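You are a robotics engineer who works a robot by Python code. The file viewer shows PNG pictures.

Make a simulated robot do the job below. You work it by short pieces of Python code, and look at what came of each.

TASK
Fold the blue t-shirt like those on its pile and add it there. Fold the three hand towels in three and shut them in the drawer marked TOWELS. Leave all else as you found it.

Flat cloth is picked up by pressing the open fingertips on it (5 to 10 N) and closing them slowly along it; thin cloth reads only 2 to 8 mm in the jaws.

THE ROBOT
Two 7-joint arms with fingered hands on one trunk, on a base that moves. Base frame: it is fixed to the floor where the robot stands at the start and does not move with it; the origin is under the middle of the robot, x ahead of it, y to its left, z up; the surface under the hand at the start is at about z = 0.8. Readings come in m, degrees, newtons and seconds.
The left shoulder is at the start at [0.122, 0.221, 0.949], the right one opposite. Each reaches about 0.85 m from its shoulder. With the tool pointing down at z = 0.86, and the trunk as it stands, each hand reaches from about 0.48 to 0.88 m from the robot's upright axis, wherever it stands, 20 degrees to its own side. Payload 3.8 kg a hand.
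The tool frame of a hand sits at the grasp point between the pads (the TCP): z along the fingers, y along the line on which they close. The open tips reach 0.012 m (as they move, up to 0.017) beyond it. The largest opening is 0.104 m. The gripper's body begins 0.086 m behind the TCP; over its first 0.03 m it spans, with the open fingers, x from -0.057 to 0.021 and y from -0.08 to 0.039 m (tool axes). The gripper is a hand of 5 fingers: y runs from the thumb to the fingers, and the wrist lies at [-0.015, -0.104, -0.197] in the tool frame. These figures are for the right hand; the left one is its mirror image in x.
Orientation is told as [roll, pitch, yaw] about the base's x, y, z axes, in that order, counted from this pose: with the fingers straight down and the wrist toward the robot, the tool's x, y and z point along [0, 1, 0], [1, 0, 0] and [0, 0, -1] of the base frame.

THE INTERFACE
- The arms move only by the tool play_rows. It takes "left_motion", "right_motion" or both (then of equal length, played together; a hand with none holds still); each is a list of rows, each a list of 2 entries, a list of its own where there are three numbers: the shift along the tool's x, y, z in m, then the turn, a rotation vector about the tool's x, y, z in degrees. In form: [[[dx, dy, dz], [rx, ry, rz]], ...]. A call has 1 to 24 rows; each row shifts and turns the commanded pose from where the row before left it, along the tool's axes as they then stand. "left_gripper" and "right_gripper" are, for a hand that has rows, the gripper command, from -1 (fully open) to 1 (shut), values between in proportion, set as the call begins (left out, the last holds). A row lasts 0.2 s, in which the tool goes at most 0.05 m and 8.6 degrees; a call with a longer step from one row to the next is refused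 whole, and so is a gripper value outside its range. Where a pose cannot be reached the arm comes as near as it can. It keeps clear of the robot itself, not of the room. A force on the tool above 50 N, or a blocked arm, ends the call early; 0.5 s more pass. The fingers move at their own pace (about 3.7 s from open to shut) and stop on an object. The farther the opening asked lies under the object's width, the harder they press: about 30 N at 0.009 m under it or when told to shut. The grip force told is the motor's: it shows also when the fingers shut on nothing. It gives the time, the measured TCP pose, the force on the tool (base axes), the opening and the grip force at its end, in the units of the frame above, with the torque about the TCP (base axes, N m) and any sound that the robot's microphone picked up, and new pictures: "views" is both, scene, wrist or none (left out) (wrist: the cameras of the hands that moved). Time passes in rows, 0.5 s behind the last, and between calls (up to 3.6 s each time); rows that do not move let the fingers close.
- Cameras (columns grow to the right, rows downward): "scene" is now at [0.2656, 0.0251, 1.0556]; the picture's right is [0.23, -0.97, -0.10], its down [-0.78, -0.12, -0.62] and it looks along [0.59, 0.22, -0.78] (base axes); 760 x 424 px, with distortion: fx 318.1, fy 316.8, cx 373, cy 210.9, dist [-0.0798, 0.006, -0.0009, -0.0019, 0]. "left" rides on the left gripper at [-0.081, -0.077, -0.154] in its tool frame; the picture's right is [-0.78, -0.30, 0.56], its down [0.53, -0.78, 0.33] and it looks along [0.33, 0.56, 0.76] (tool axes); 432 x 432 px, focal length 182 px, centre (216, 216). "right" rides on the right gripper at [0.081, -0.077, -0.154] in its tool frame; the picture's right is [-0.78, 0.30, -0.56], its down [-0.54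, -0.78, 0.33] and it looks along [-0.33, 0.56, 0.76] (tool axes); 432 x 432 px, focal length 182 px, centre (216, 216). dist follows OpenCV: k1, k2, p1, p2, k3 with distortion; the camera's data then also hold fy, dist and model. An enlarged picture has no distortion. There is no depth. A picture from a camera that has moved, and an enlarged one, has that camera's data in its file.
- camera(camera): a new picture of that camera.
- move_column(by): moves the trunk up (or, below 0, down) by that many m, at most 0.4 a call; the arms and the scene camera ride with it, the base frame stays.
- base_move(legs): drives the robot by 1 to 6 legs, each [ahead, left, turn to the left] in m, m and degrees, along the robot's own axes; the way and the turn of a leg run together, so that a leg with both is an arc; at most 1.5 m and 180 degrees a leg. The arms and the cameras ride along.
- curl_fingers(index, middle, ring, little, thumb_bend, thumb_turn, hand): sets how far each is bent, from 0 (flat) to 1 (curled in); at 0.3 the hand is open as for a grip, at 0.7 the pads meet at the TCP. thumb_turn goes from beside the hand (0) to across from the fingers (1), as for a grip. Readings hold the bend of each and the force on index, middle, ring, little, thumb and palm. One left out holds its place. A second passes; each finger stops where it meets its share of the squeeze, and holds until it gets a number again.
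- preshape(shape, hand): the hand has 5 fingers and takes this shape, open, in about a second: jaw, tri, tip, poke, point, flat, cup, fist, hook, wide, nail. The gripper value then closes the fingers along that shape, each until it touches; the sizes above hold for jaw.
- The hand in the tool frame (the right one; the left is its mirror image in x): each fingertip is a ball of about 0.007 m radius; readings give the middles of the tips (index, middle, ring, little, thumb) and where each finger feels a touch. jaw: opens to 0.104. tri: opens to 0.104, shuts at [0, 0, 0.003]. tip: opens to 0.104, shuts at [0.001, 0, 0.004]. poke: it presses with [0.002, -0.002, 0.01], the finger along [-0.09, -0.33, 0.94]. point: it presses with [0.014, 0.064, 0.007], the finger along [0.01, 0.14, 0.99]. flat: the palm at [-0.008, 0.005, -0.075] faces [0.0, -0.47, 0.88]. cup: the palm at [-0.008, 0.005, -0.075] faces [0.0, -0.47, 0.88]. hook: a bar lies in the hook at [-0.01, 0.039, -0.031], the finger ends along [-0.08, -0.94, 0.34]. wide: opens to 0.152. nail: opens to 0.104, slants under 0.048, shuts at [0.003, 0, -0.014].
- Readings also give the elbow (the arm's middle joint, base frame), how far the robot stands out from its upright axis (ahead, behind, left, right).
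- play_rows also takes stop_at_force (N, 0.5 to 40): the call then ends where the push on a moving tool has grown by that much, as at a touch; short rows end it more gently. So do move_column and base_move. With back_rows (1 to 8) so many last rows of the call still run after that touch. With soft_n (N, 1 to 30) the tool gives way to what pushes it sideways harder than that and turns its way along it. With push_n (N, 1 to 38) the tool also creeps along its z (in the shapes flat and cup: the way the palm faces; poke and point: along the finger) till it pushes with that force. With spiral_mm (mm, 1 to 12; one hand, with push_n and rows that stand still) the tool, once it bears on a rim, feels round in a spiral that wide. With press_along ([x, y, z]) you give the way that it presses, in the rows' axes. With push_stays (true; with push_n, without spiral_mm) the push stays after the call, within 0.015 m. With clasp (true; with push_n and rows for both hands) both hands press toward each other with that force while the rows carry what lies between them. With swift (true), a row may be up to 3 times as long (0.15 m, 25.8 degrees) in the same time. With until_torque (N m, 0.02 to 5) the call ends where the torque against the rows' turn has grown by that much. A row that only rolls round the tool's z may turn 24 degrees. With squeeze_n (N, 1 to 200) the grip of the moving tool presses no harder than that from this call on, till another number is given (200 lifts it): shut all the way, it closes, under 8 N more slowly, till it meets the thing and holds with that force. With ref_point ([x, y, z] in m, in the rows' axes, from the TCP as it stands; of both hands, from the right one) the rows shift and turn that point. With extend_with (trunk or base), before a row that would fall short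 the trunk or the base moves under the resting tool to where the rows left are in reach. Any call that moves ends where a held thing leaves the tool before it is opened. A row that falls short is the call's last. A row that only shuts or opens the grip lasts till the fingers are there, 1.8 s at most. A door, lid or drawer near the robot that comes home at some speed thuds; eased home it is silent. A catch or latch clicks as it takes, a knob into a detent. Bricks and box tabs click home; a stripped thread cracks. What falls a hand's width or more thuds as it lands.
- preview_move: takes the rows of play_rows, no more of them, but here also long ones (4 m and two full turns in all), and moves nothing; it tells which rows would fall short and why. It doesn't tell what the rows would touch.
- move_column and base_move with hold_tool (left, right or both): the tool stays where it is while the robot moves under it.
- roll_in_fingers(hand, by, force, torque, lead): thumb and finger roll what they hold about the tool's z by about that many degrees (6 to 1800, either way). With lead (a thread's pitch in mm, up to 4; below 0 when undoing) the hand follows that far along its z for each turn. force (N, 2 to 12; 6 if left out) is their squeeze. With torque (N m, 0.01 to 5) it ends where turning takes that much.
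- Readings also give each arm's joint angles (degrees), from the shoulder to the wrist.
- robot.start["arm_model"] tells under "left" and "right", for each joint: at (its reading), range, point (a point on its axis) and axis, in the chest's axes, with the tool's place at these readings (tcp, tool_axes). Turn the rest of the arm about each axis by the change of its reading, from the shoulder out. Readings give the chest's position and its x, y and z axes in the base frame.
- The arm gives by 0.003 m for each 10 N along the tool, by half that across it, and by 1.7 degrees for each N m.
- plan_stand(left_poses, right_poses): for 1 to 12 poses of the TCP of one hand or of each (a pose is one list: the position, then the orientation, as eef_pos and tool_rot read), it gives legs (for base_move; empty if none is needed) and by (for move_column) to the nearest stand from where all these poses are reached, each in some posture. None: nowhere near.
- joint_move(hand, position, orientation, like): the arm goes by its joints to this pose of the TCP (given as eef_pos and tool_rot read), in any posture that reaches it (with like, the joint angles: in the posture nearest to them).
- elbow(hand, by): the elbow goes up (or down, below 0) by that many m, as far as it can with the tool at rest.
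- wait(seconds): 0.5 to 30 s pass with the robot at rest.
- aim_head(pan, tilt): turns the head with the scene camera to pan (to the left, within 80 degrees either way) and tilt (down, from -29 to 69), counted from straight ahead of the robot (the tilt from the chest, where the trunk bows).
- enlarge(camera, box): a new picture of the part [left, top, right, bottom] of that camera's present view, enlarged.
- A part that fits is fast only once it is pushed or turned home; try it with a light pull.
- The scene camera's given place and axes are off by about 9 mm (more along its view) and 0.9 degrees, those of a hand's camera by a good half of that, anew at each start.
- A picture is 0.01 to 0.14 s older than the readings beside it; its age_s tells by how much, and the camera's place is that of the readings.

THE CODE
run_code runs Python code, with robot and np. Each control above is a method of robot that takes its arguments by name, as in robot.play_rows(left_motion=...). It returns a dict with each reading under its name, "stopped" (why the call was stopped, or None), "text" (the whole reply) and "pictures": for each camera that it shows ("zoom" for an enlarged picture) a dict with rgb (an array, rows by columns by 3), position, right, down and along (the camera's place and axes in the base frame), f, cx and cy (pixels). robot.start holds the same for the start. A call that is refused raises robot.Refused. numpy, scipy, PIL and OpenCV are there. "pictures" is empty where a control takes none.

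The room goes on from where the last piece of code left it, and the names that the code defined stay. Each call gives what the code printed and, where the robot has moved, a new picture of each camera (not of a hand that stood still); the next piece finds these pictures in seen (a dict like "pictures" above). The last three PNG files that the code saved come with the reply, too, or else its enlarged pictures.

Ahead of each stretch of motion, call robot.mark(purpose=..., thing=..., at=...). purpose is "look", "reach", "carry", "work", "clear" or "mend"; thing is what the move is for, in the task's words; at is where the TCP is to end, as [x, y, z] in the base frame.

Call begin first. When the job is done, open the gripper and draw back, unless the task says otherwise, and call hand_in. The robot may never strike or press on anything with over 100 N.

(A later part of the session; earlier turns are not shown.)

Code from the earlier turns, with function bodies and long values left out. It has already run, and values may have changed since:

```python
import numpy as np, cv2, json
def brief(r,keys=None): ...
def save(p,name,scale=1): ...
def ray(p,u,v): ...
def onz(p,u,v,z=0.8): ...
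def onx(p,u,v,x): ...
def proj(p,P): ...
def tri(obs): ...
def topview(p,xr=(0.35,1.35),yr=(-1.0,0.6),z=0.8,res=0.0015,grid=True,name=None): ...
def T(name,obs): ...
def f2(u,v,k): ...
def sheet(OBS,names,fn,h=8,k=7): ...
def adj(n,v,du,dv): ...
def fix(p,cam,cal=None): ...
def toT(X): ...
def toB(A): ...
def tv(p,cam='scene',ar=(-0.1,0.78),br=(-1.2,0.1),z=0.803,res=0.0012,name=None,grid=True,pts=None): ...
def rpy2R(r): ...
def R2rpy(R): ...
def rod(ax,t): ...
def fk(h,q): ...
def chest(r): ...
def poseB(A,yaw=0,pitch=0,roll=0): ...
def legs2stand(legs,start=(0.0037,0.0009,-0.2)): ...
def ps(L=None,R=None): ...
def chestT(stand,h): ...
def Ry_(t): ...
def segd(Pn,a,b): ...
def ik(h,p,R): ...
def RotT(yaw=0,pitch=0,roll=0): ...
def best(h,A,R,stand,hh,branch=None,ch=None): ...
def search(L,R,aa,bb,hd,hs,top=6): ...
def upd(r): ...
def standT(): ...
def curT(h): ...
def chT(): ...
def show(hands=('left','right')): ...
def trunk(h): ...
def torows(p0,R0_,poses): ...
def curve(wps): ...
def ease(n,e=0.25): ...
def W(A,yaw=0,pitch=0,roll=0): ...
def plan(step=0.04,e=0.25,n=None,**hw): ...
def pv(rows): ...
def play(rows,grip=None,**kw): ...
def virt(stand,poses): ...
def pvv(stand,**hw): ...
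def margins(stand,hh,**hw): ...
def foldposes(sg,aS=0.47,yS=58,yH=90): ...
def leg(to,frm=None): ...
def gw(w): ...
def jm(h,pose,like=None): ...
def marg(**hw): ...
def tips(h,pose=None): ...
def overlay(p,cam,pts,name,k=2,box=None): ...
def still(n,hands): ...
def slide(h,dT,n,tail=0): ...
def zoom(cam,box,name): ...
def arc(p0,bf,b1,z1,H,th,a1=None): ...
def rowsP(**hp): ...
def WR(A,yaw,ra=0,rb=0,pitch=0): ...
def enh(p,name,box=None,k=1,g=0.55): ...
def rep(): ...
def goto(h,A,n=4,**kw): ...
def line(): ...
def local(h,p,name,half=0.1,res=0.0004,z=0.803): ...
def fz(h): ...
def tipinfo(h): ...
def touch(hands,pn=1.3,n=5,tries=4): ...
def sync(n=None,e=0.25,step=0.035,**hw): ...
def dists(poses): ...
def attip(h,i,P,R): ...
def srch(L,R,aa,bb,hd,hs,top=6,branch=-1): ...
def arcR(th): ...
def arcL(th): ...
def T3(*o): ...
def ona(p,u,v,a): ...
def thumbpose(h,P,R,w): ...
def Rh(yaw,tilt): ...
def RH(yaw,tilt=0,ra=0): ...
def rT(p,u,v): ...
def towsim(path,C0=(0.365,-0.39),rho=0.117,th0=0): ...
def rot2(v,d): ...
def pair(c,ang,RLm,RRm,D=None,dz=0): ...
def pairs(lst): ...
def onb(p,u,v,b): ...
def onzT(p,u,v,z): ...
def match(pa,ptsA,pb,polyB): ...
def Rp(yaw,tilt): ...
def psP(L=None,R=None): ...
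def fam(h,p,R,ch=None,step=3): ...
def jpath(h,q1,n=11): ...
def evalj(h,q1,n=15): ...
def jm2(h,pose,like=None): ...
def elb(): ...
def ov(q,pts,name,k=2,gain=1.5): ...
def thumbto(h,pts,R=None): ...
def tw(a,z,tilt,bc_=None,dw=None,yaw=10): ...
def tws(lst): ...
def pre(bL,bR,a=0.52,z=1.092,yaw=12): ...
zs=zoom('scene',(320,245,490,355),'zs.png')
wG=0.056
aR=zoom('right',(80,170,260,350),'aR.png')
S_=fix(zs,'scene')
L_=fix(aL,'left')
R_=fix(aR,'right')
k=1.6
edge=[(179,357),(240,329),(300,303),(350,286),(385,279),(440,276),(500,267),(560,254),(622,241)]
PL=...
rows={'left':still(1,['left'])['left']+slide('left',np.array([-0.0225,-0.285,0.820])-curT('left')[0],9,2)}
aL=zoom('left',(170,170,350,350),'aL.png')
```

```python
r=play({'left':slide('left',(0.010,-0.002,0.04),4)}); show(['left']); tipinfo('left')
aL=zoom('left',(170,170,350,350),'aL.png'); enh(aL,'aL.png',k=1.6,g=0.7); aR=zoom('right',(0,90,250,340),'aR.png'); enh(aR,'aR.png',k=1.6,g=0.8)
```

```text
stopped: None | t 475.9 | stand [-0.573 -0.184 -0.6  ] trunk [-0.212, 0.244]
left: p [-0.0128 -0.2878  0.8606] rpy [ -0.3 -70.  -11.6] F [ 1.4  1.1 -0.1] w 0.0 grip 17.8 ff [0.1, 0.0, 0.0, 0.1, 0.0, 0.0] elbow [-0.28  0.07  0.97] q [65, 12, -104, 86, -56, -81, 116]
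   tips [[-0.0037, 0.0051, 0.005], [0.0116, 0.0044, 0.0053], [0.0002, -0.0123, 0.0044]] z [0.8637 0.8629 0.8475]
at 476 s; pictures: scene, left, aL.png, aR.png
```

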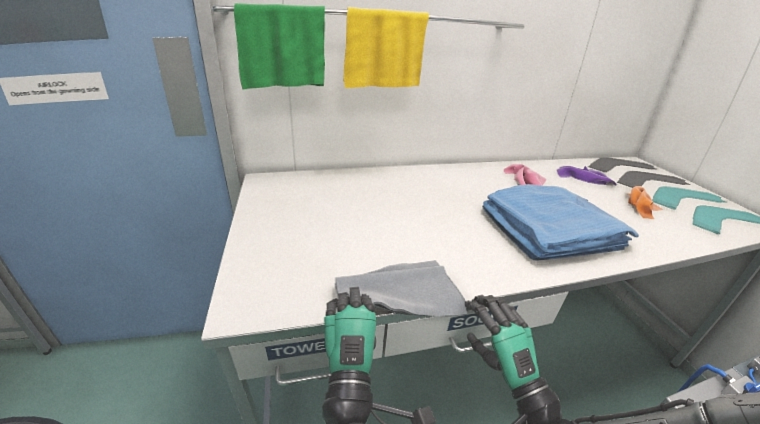

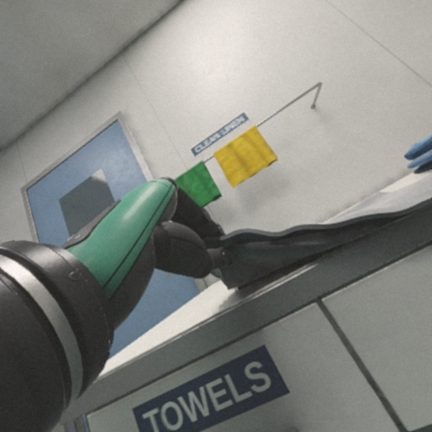

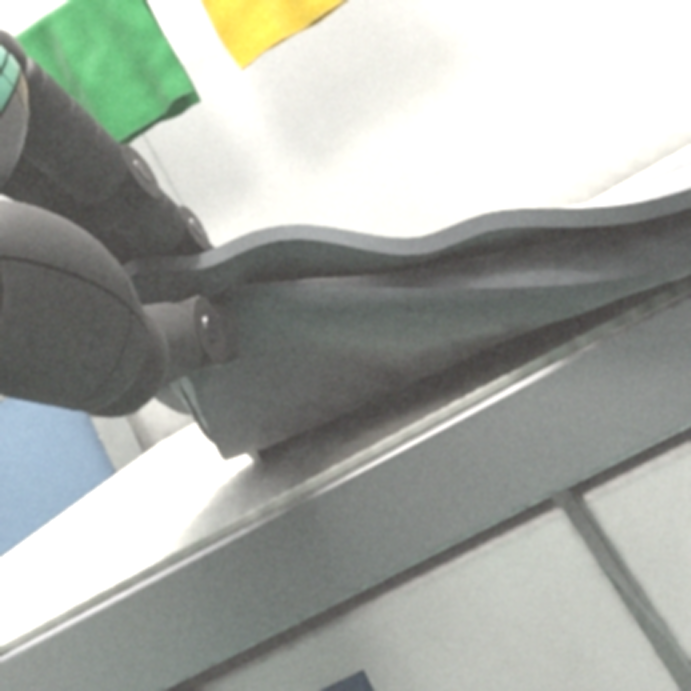

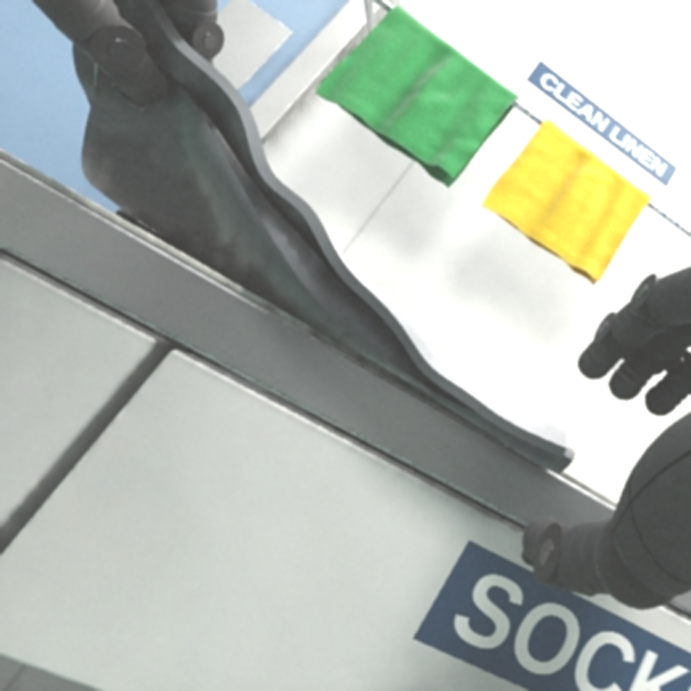

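```python
r=play({'left':slide('left',np.array([-0.0225,-0.2865,0.813])-curT('left')[0],4)})
RRg=RH(8,70)
tR=attip('right',4,(-0.045,-0.479,0.783),RRg)
rows={'left':still(2,['left'])['left']+slide('left',(0.004,0,-0.008),4,1),'right':slide('right',tR[0]-curT('right')[0],6,1)}
r=play(rows,grip={'left':gw(0.03)}); show(); print(np.round(tips('left')[[0,4]],4),np.round(tips('right')[[0,4]],4))
aL=zoom('left',(185,205,305,325),'aL.png'); aR=zoom('right',(130,195,250,315),'aR.png'); aS=zoom('scene',(320,255,490,365),'aS.png')
ov(fix(aL,'left'),tips('left')[[0,4]],'aL.png',k=1.6,gain=2); ov(fix(aR,'right'),tips('right')[[0,4]],'aR.png',k=1.6,gain=1.6)
```

```text
stopped: None | t 478.8 | stand [-0.573 -0.184 -0.6  ] trunk [-0.212, 0.244]
left: p [-0.018  -0.2861  0.8045] rpy [ -0.3 -70.  -11.6] F [1.8 1.3 0. ] w 0.0307 grip 0.1 ff [0.0, 0.0, 0.1, 0.1, 0.0, 0.0] elbow [-0.29  0.05  0.94] q [60, 9, -106, 75, -61, -81, 122]
right: p [-0.0353 -0.4778  0.8181] rpy [ -0.3 -70.1   8.3] F [-0.7 -1.  -0.1] w 0.0558 grip 0.1 ff [0.1, 0.0, 0.1, 0.1, 0.0, 0.0] elbow [-0.41 -0.66  1.04] q [66, 66, -114, 98, 100, 75, -27]
[[-0.0082 -0.2944  0.824 ]
 [-0.0232 -0.285   0.7821]] [[-0.0207 -0.4702  0.8494]
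 [-0.0443 -0.4795  0.7828]]
at 479 s; pictures: scene, right, left, aS.png, aL.png, aR.png
```

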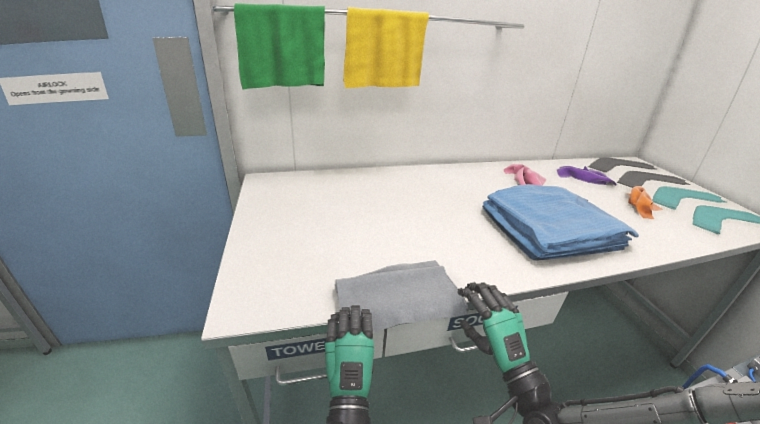

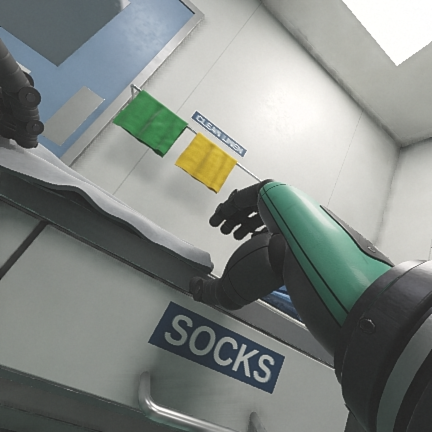

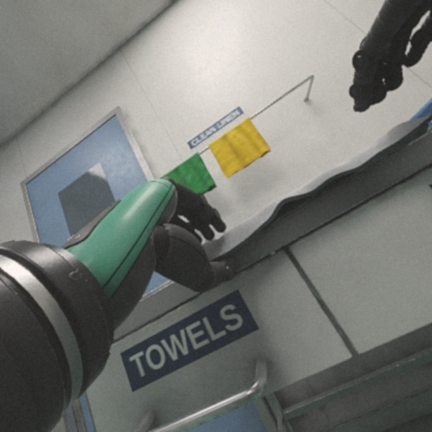

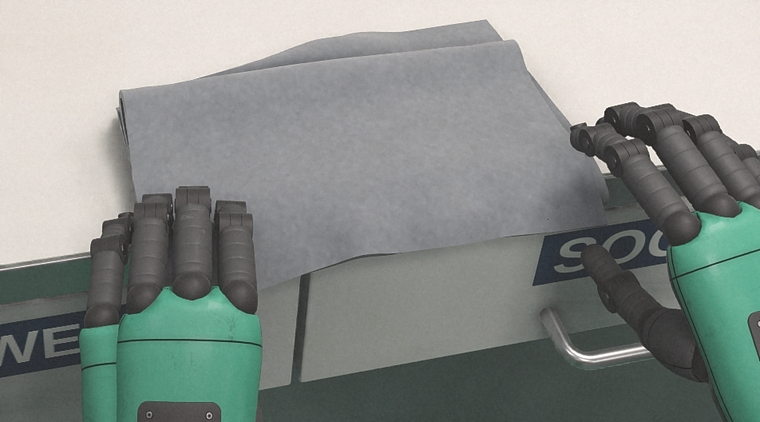

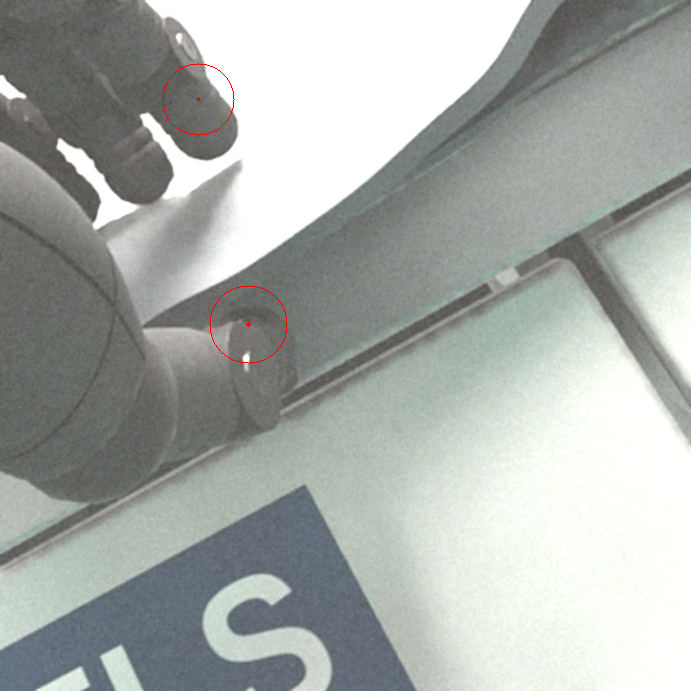

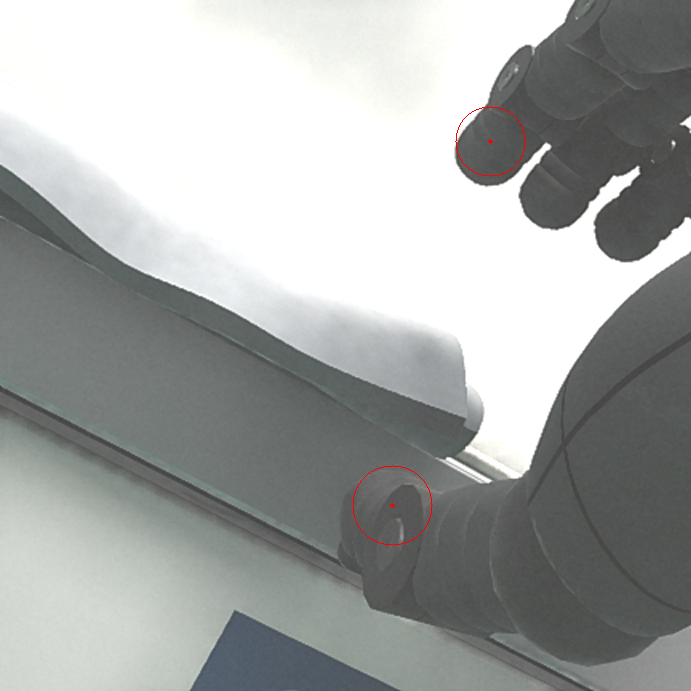

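```python
S_=fix(aS,'scene');L_=fix(aL,'left');R_=fix(aR,'right'); k=1.6
print('E1 R',T3((S_,606,223),(R_,466/k,418/k)),'fold R',T3((S_,610,205),(R_,481/k,425/k)))
edge=[(258,292),(310,273),(370,255),(420,250),(480,241),(540,232),(606,223)]
print('E1 right part'); match(R_,[(430/k,406/k),(380/k,386/k),(320/k,360/k)],S_,edge)
print('E1 left part'); match(L_,[(260/k,260/k),(330/k,210/k),(420/k,130/k)],S_,[(200,312)]+edge)
print('table edge: R cam',ona(R_,500/k,478/k,0),'L cam',ona(L_,560/k,78/k,0),'scene',onzT(S_,40,264,0.80),onzT(S_,745,155,0.80))
for h in('left','right'): print(h,np.round(proj(S_,toB(tips(h)[[0,4]]))))
```

```text
E1 R (array([-0.0342, -0.4906,  0.8015]), [0.0033, 0.0033]) fold R (array([-0.0236, -0.498 ,  0.8019]), [0.0037, 0.0037])
E1 right part
(268.75, 253.75) [581. 226.] (array([-0.0324, -0.4811,  0.7993]), [0.0001, 0.0001])
(237.5, 241.25) [562. 229.] (array([-0.0312, -0.4712,  0.7981]), [0.0003, 0.0003])
(200.0, 225.0) [543. 232.] (array([-0.0302, -0.4602,  0.7972]), [0.0002, 0.0002])
E1 left part
(162.5, 162.5) [239. 299.] (array([-0.0348, -0.2943,  0.7896]), [0.0, 0.0])
(206.25, 131.25) [264. 290.] (array([-0.0331, -0.3079,  0.791 ]), [0.0001, 0.0001])
(262.5, 81.25) [301. 276.] (array([-0.0318, -0.327 ,  0.795 ]), [0.0002, 0.0002])
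table edge: R cam [ 0.     -0.5119  0.7934] L cam [ 0.     -0.3541  0.7936] scene [-0.004 -0.198  0.8  ] [-0.003 -0.599  0.8  ]
left [[230. 210.]
 [216. 292.]]
right [[570. 145.]
 [583. 266.]]
at 479 s; pictures: none, as the robot has not moved
```

```python
PL=thumbto('left',[(-0.027,-0.285,0.779),(-0.031,-0.285,0.780),(-0.031,-0.285,0.787),(-0.031,-0.285,0.794),(-0.031,-0.285,0.801)],RH(-12,70))
PR=thumbto('right',[(-0.036,-0.476,0.785),(-0.029,-0.474,0.788),(-0.028,-0.474,0.795),(-0.028,-0.474,0.802),(-0.028,-0.474,0.808)],RH(8,70))
r=play(rowsP(left=PL,right=PR))
aL=zoom('left',(185,205,305,325),'aL.png'); aR=zoom('right',(130,195,250,315),'aR.png'); enh(aL,'aL.png',k=1.5,g=0.7); enh(aR,'aR.png',k=1.5,g=0.8); show()
```

```text
stopped: None | t 480.3 | stand [-0.573 -0.184 -0.6  ] trunk [-0.212, 0.244]
left: p [-0.0259 -0.2863  0.8235] rpy [  1.3 -70.  -13.6] F [ 1.6  0.9 -0.1] w 0.0307 grip 0.1 ff [0.0, 0.0, 0.0, 0.0, 0.0, 0.1] elbow [-0.29  0.06  0.95] q [62, 11, -107, 81, -59, -82, 119]
right: p [-0.0189 -0.4727  0.8433] rpy [ -0.5 -70.1   8.4] F [-0.7 -0.7  0.1] w 0.0559 grip 0.1 ff [0.0, 0.1, 0.0, 0.0, 0.0, 0.1] elbow [-0.41 -0.66  1.05] q [69, 67, -112, 101, 102, 71, -29]
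at 480 s; pictures: scene, right, left, aL.png, aR.png
```

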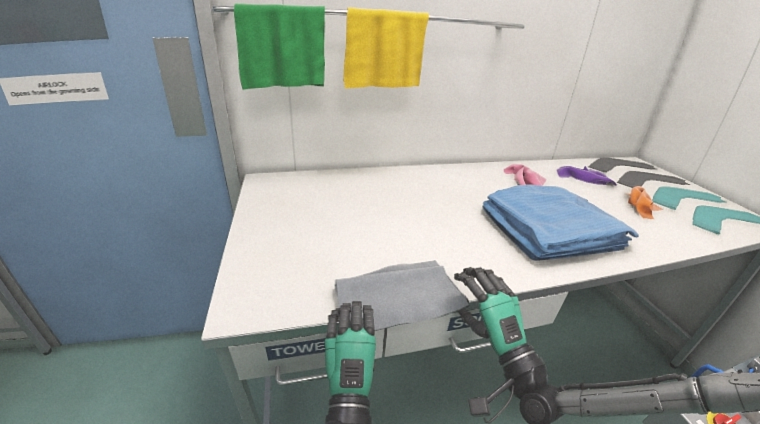

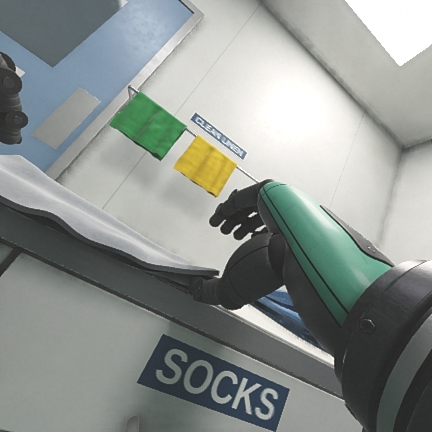

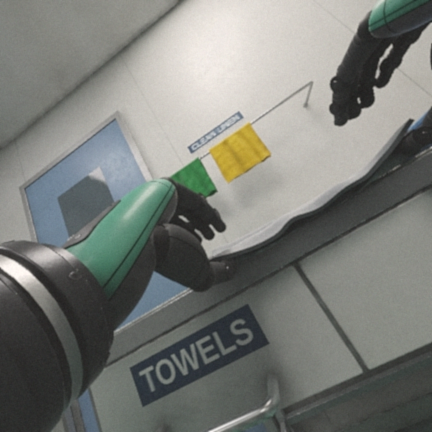

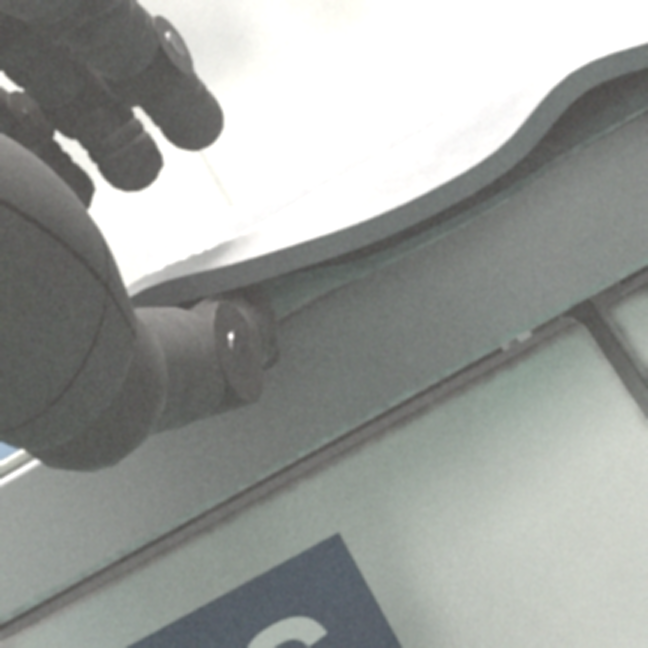

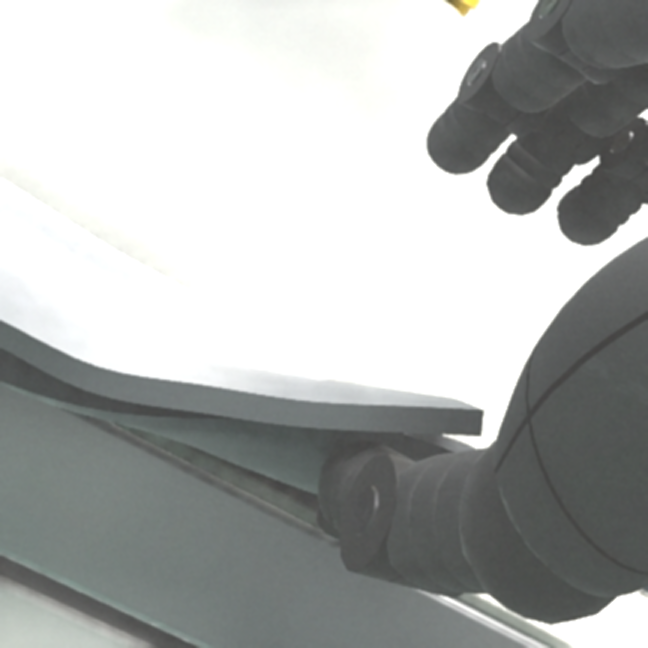

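```python
import inspect
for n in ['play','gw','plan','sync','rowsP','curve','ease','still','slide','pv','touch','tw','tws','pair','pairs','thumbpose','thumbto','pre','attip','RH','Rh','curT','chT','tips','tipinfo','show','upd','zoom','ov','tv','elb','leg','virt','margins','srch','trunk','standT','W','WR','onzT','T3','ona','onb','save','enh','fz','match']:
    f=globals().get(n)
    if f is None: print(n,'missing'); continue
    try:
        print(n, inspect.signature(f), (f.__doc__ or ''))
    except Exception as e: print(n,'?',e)
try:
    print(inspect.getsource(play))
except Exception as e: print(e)
print(curT('left'),curT('right'))
print(standT())
```

```text
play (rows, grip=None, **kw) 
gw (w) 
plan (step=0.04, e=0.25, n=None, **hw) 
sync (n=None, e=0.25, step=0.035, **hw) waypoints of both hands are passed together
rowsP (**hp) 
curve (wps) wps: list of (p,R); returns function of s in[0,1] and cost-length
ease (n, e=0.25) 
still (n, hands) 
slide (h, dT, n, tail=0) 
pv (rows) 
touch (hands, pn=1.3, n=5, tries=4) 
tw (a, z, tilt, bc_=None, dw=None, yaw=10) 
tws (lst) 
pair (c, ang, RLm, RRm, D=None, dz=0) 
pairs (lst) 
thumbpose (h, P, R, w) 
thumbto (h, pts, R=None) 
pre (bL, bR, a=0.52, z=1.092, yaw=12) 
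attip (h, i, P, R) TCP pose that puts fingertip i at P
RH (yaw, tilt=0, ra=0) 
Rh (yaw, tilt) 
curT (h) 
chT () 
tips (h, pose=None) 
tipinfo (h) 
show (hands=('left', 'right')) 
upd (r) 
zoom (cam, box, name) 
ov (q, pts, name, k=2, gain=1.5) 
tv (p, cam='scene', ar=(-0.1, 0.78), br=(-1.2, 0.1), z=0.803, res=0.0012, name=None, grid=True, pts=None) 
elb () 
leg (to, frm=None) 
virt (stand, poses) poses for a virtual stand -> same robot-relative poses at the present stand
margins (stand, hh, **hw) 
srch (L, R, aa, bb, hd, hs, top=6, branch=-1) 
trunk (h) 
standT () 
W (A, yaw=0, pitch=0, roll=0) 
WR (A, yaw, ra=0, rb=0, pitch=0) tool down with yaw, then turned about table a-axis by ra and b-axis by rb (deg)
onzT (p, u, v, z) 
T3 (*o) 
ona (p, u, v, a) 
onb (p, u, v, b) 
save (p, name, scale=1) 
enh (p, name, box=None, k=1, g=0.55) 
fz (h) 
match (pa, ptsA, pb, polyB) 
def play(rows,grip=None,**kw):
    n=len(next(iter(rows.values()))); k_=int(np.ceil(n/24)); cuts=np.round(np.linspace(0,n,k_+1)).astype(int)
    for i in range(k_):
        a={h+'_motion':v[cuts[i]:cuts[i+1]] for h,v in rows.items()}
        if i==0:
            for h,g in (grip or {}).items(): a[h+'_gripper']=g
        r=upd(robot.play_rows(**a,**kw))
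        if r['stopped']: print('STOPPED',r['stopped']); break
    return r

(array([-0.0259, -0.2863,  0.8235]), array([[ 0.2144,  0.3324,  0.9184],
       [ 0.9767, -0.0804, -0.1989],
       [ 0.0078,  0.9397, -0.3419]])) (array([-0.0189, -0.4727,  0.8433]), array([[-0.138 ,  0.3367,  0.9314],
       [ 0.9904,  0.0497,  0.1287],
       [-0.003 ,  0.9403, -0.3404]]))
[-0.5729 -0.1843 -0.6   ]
at 480 s; pictures: none, as the robot has not moved
```

```python
pl=robot.camera(camera='left')['pictures']['left']; pr=robot.camera(camera='right')['pictures']['right']; ps=robot.camera(camera='scene')['pictures']['scene']
from PIL import Image
Image.fromarray(pl['rgb']).resize((864,864),Image.LANCZOS).save('l.png')
Image.fromarray(pr['rgb']).resize((864,864),Image.LANCZOS).save('r.png')
Image.fromarray(ps['rgb']).resize((1520,848),Image.LANCZOS).save('s.png')
```

```text
at 480 s; pictures: l.png, r.png, s.png
```

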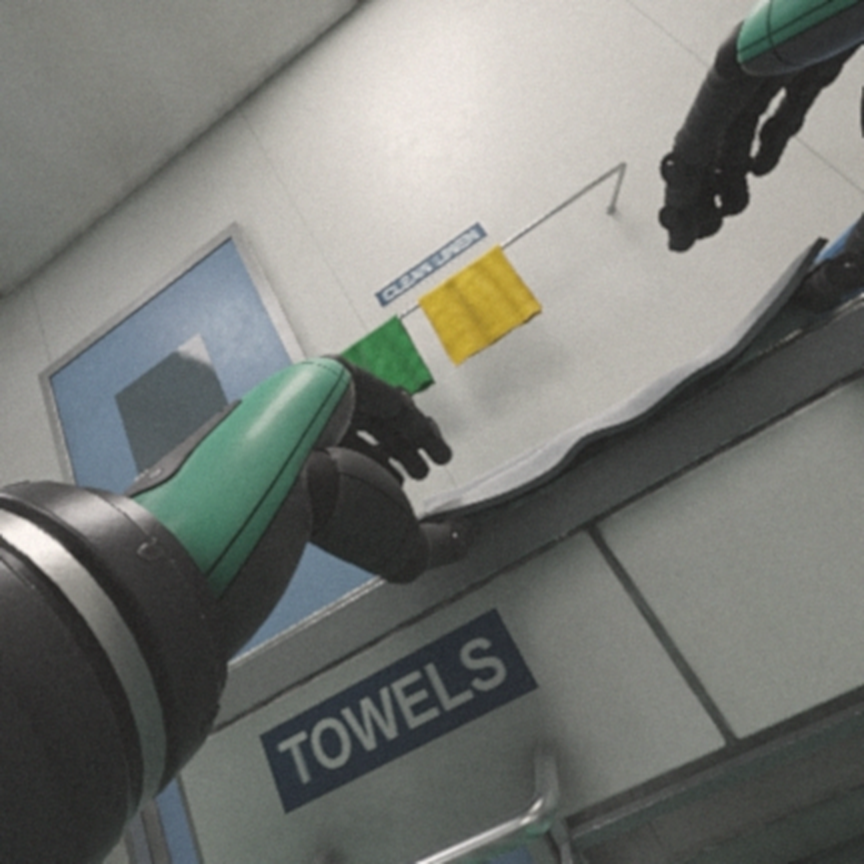

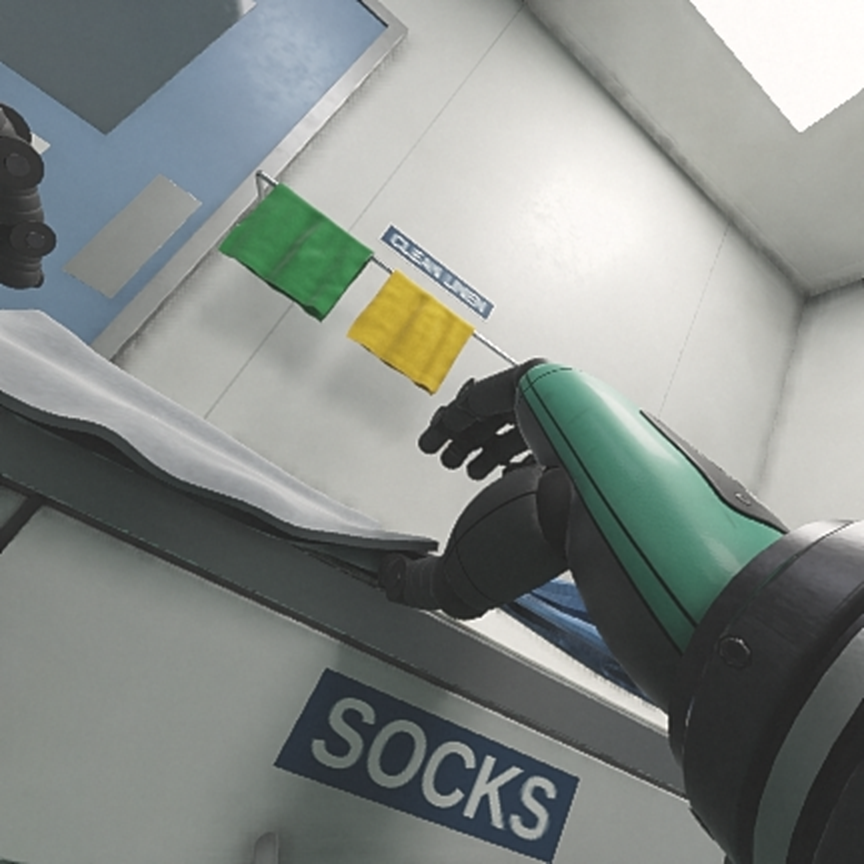

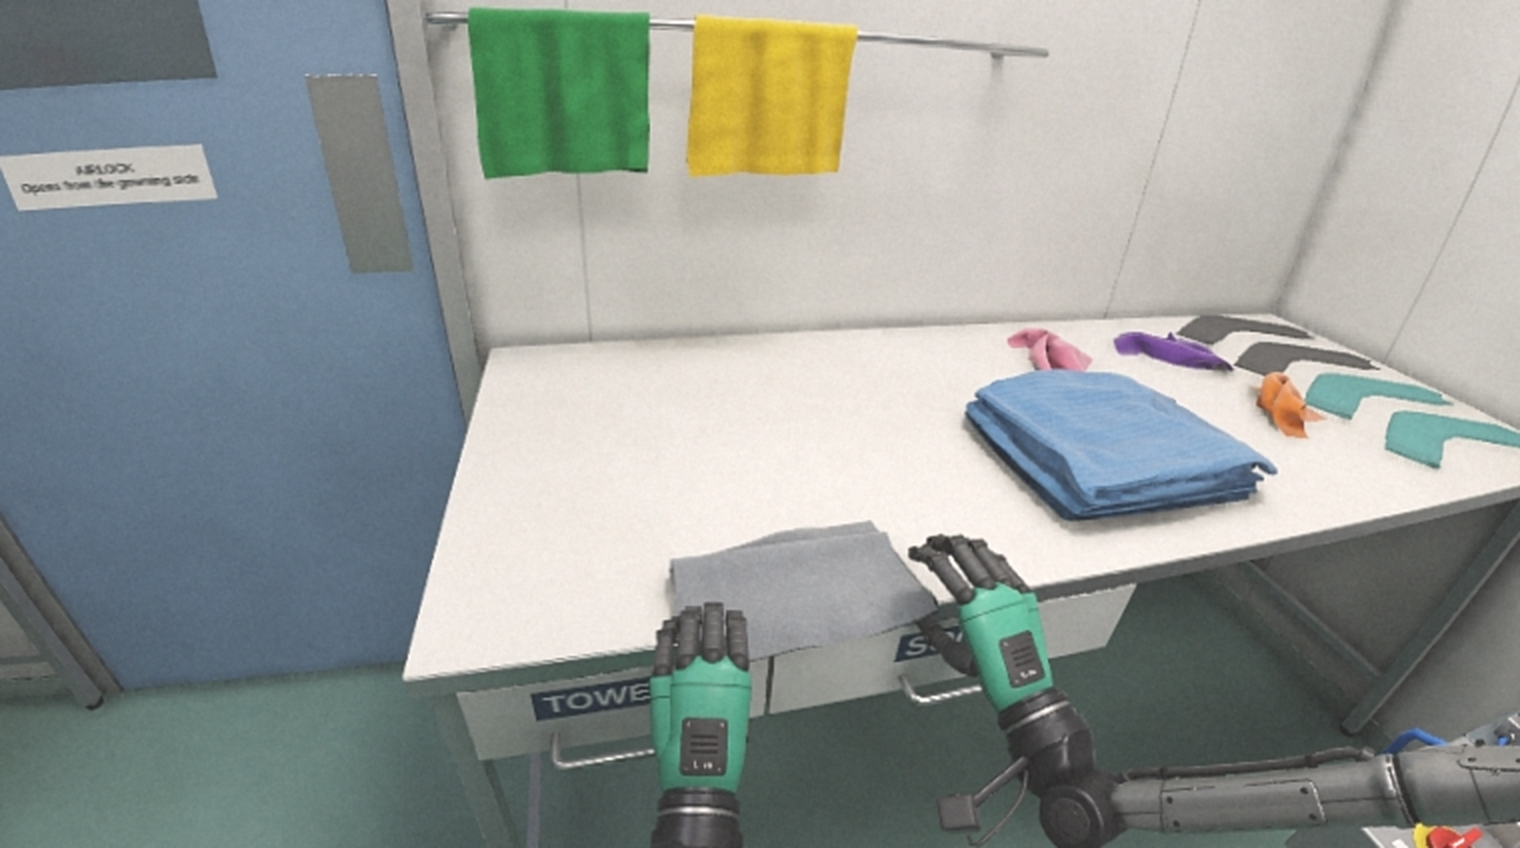

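```python
zl=zoom('left',(185,215,285,315),'l.png'); zr=zoom('right',(140,230,240,330),'r.png')
def brighten(p,name,g=0.6,k=2):
    im=(p['rgb']/255.)**g
    Image.fromarray((im*255).astype(np.uint8)).resize((int(p['rgb'].shape[1]*k),int(p['rgb'].shape[0]*k)),Image.LANCZOS).save(name)
brighten(zl,'l.png'); brighten(zr,'r.png'); print(zl['rgb'].shape)
show(); tipinfo('left'); tipinfo('right'); print(np.round(tips('left'),3)); print(np.round(tips('right'),3))
```

```text
(432, 432, 3)
stopped: None | t 480.3 | stand [-0.573 -0.184 -0.6  ] trunk [-0.212, 0.244]
left: p [-0.0259 -0.2863  0.8235] rpy [  1.3 -70.  -13.6] F [ 1.6  0.9 -0.1] w 0.0307 grip 0.1 ff [0.0, 0.0, 0.0, 0.0, 0.0, 0.1] elbow [-0.29  0.06  0.95] q [62, 11, -107, 81, -59, -82, 119]
right: p [-0.0189 -0.4727  0.8433] rpy [ -0.5 -70.1   8.4] F [-0.7 -0.7  0.1] w 0.0559 grip 0.1 ff [0.0, 0.1, 0.0, 0.0, 0.0, 0.1] elbow [-0.41 -0.66  1.05] q [69, 67, -112, 101, 102, 71, -29]
   tips [[-0.0061, 0.0222, 0.0039], [0.0107, 0.0218, 0.004], [0.0001, -0.0229, 0.0027]] z [0.843  0.8427 0.8011]
   tips [[0.0054, 0.0347, 0.004], [-0.0117, 0.0347, 0.0042], [-0.0004, -0.0363, 0.0034]] z [0.8746 0.8745 0.808 ]
[[-0.016 -0.295  0.843]
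 [-0.013 -0.278  0.843]
 [-0.012 -0.262  0.845]
 [-0.02  -0.244  0.852]
 [-0.031 -0.285  0.801]]
[[-0.004 -0.465  0.875]
 [-0.002 -0.482  0.875]
 [-0.003 -0.498  0.877]
 [-0.01  -0.515  0.884]
 [-0.028 -0.474  0.808]]
at 480 s; pictures: l.png, r.png
```

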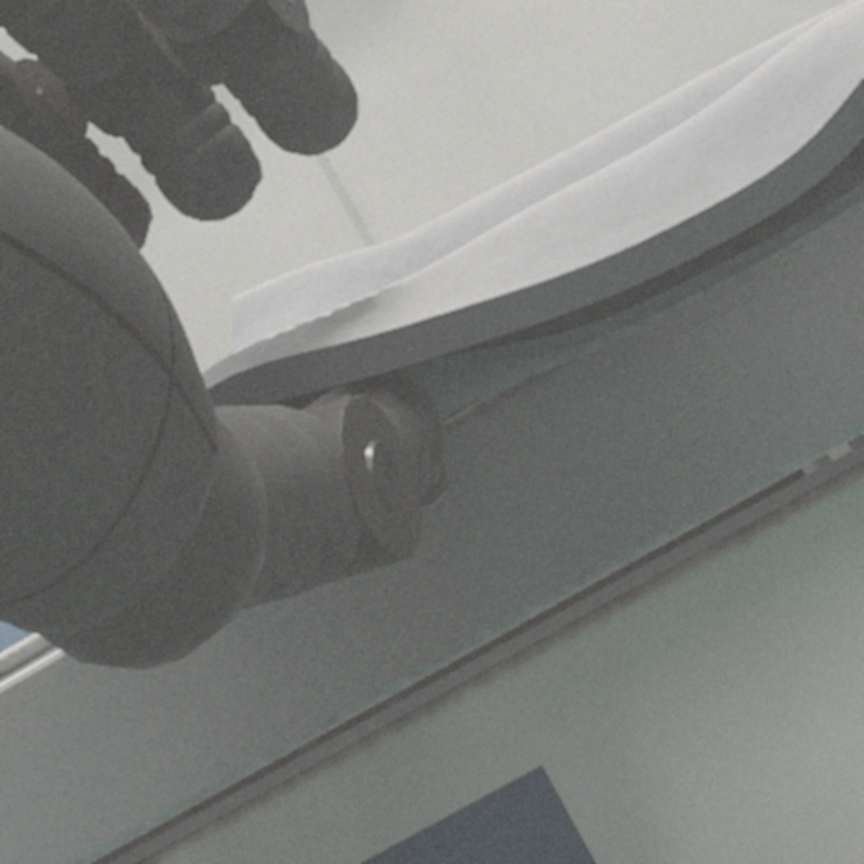

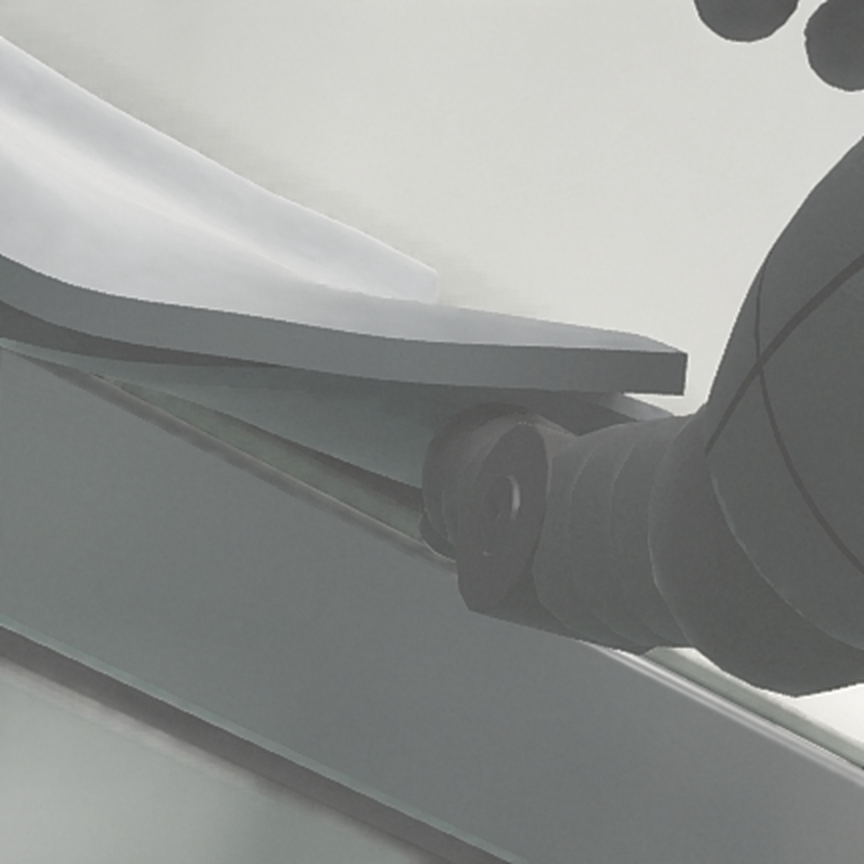

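```python
robot.mark(purpose='mend',thing='grey hand towel',at=list(toB(np.array([-0.031,-0.474,0.826]))))
dl=np.array([-0.031,-0.285,0.824])-curT('left')[0]; dr=np.array([-0.0305,-0.474,0.826])-curT('right')[0]
rows={'left':slide('left',dl,4,9),'right':slide('right',dr,8,5)}
r=play(rows,grip={'left':1,'right':1},squeeze_n=18)
show()
zl=zoom('left',(185,195,285,295),'l.png'); zr=zoom('right',(140,200,240,300),'r.png')
brighten(zl,'l.png'); brighten(zr,'r.png')
```

```text
stopped: None | t 482.9 | stand [-0.573 -0.184 -0.6  ] trunk [-0.212, 0.244]
left: p [-0.0308 -0.2859  0.8246] rpy [  1.2 -70.  -13.5] F [ 1.7  1.  -0.1] w 0.0 grip 18.3 ff [0.1, 0.0, 0.1, 0.0, 0.0, 0.0] elbow [-0.29  0.06  0.95] q [62, 11, -107, 82, -60, -83, 119]
right: p [-0.0311 -0.4746  0.8264] rpy [ -0.3 -70.1   8.3] F [ 2.3  1.3 -0.2] w 0.0 grip 18.2 ff [0.1, 0.0, 0.0, 0.1, 0.0, 0.0] elbow [-0.4  -0.66  1.05] q [68, 66, -115, 99, 101, 75, -28]
at 484 s; pictures: scene, right, left, l.png, r.png
```

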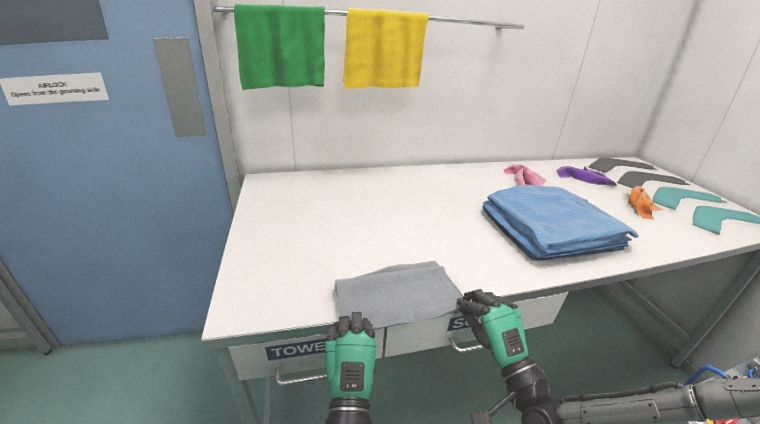

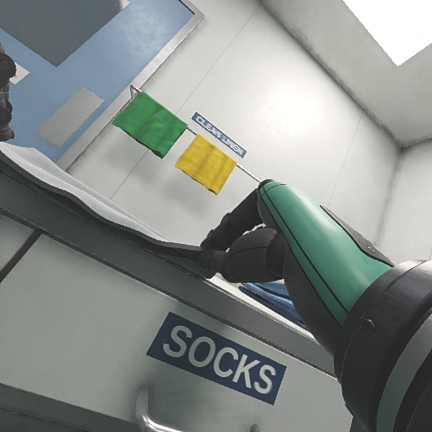

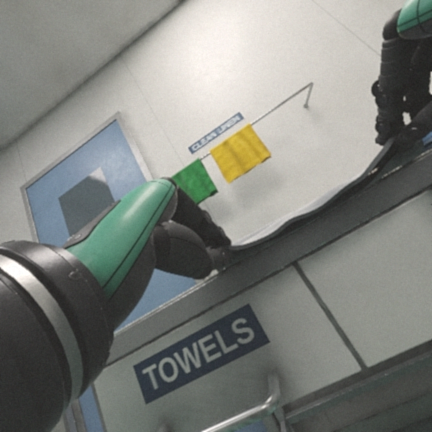

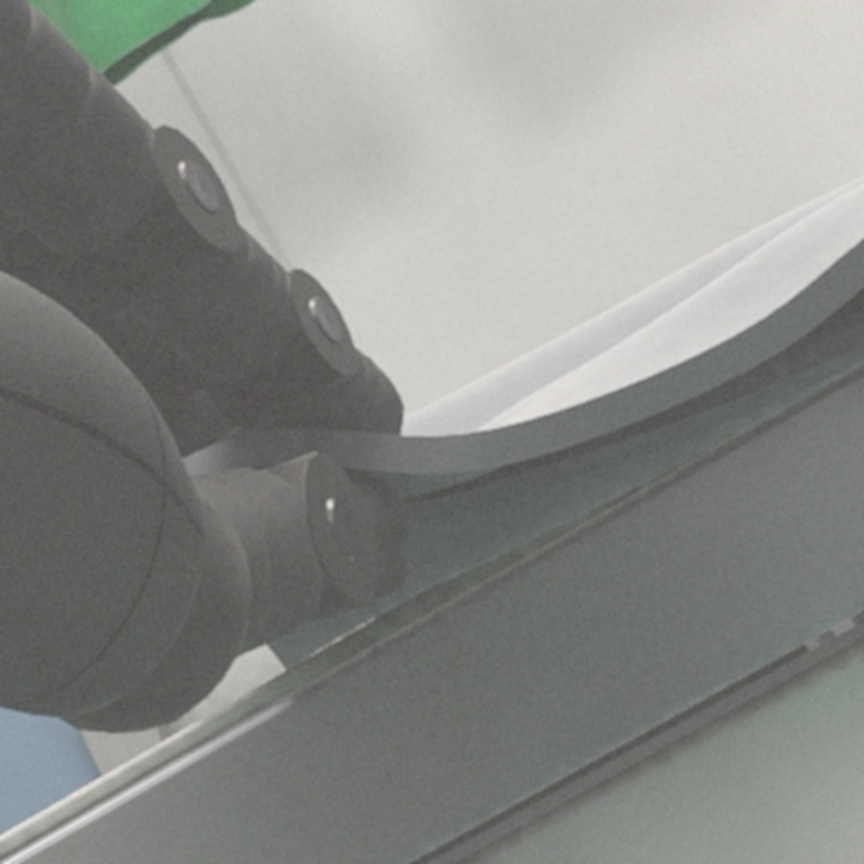

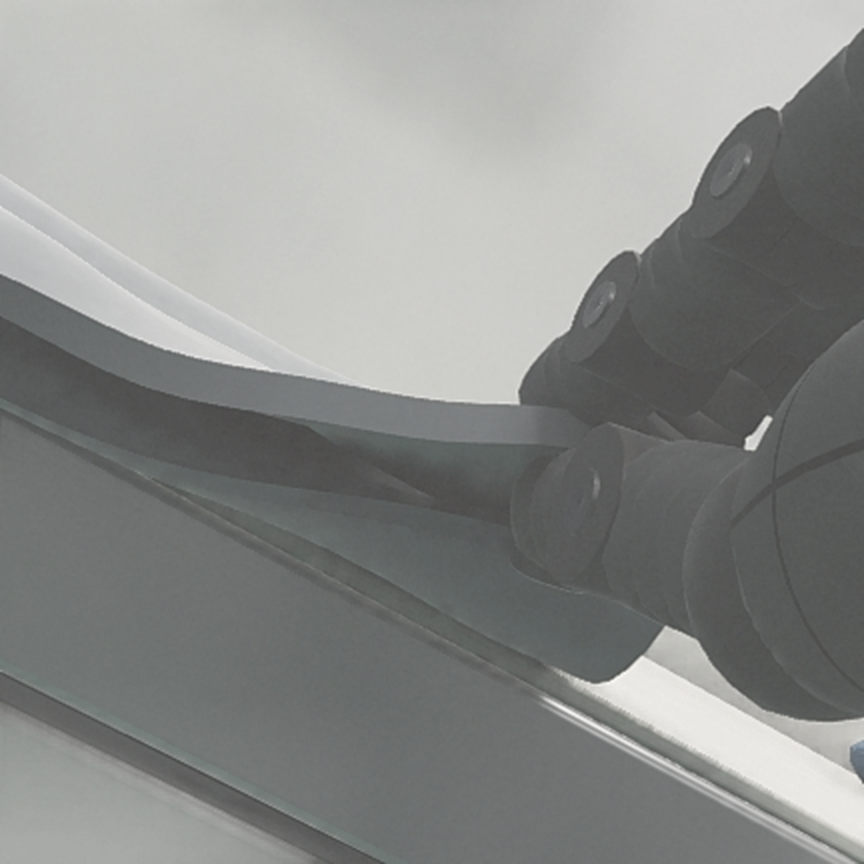

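```python
robot.mark(purpose='mend',thing='grey hand towel',at=list(toB(np.array([-0.012,-0.474,0.875]))))
rows,poses=sync(step=0.015,left=[(np.array([-0.012,-0.286,0.875]),RH(-12,66))],right=[(np.array([-0.012,-0.474,0.876]),RH(8,66))])
print(pv(rows)['text'])
r=play(rows); show()
zl=zoom('left',(150,180,330,360),'l.png'); zr=zoom('right',(100,180,280,360),'r.png')
brighten(zl,'l.png'); brighten(zr,'r.png')
```

```text
every row is in reach
left fingertips at the last pose, as now bent (base frame): [[0.435, -0.087, 0.875], [0.436, -0.071, 0.874], [0.432, -0.055, 0.874], [0.421, -0.038, 0.881], [0.43, -0.081, 0.863]]
right fingertips at the last pose, as now bent (base frame): [[0.468, -0.261, 0.878], [0.474, -0.275, 0.877], [0.474, -0.293, 0.874], [0.468, -0.311, 0.882], [0.465, -0.268, 0.866]]
stopped: None | t 485.7 | stand [-0.573 -0.184 -0.6  ] trunk [-0.212, 0.244]
left: p [-0.0125 -0.2856  0.8751] rpy [ -0.2 -66.1 -11.8] F [ 1.5  1.  -0.2] w 0.0 grip 17.8 ff [0.0, 0.1, 0.0, 0.0, 0.0, 0.0] elbow [-0.27  0.08  0.97] q [67, 15, -102, 92, -51, -79, 111]
right: p [-0.0116 -0.4734  0.8757] rpy [  0.4 -65.9   7.5] F [-0.5  1.  -1.1] w 0.0 grip 17.7 ff [0.1, 0.1, 0.1, 0.1, 0.0, 0.0] elbow [-0.42 -0.68  1.08] q [74, 73, -111, 108, 107, 62, -32]
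at 487 s; pictures: scene, right, left, l.png, r.png
```

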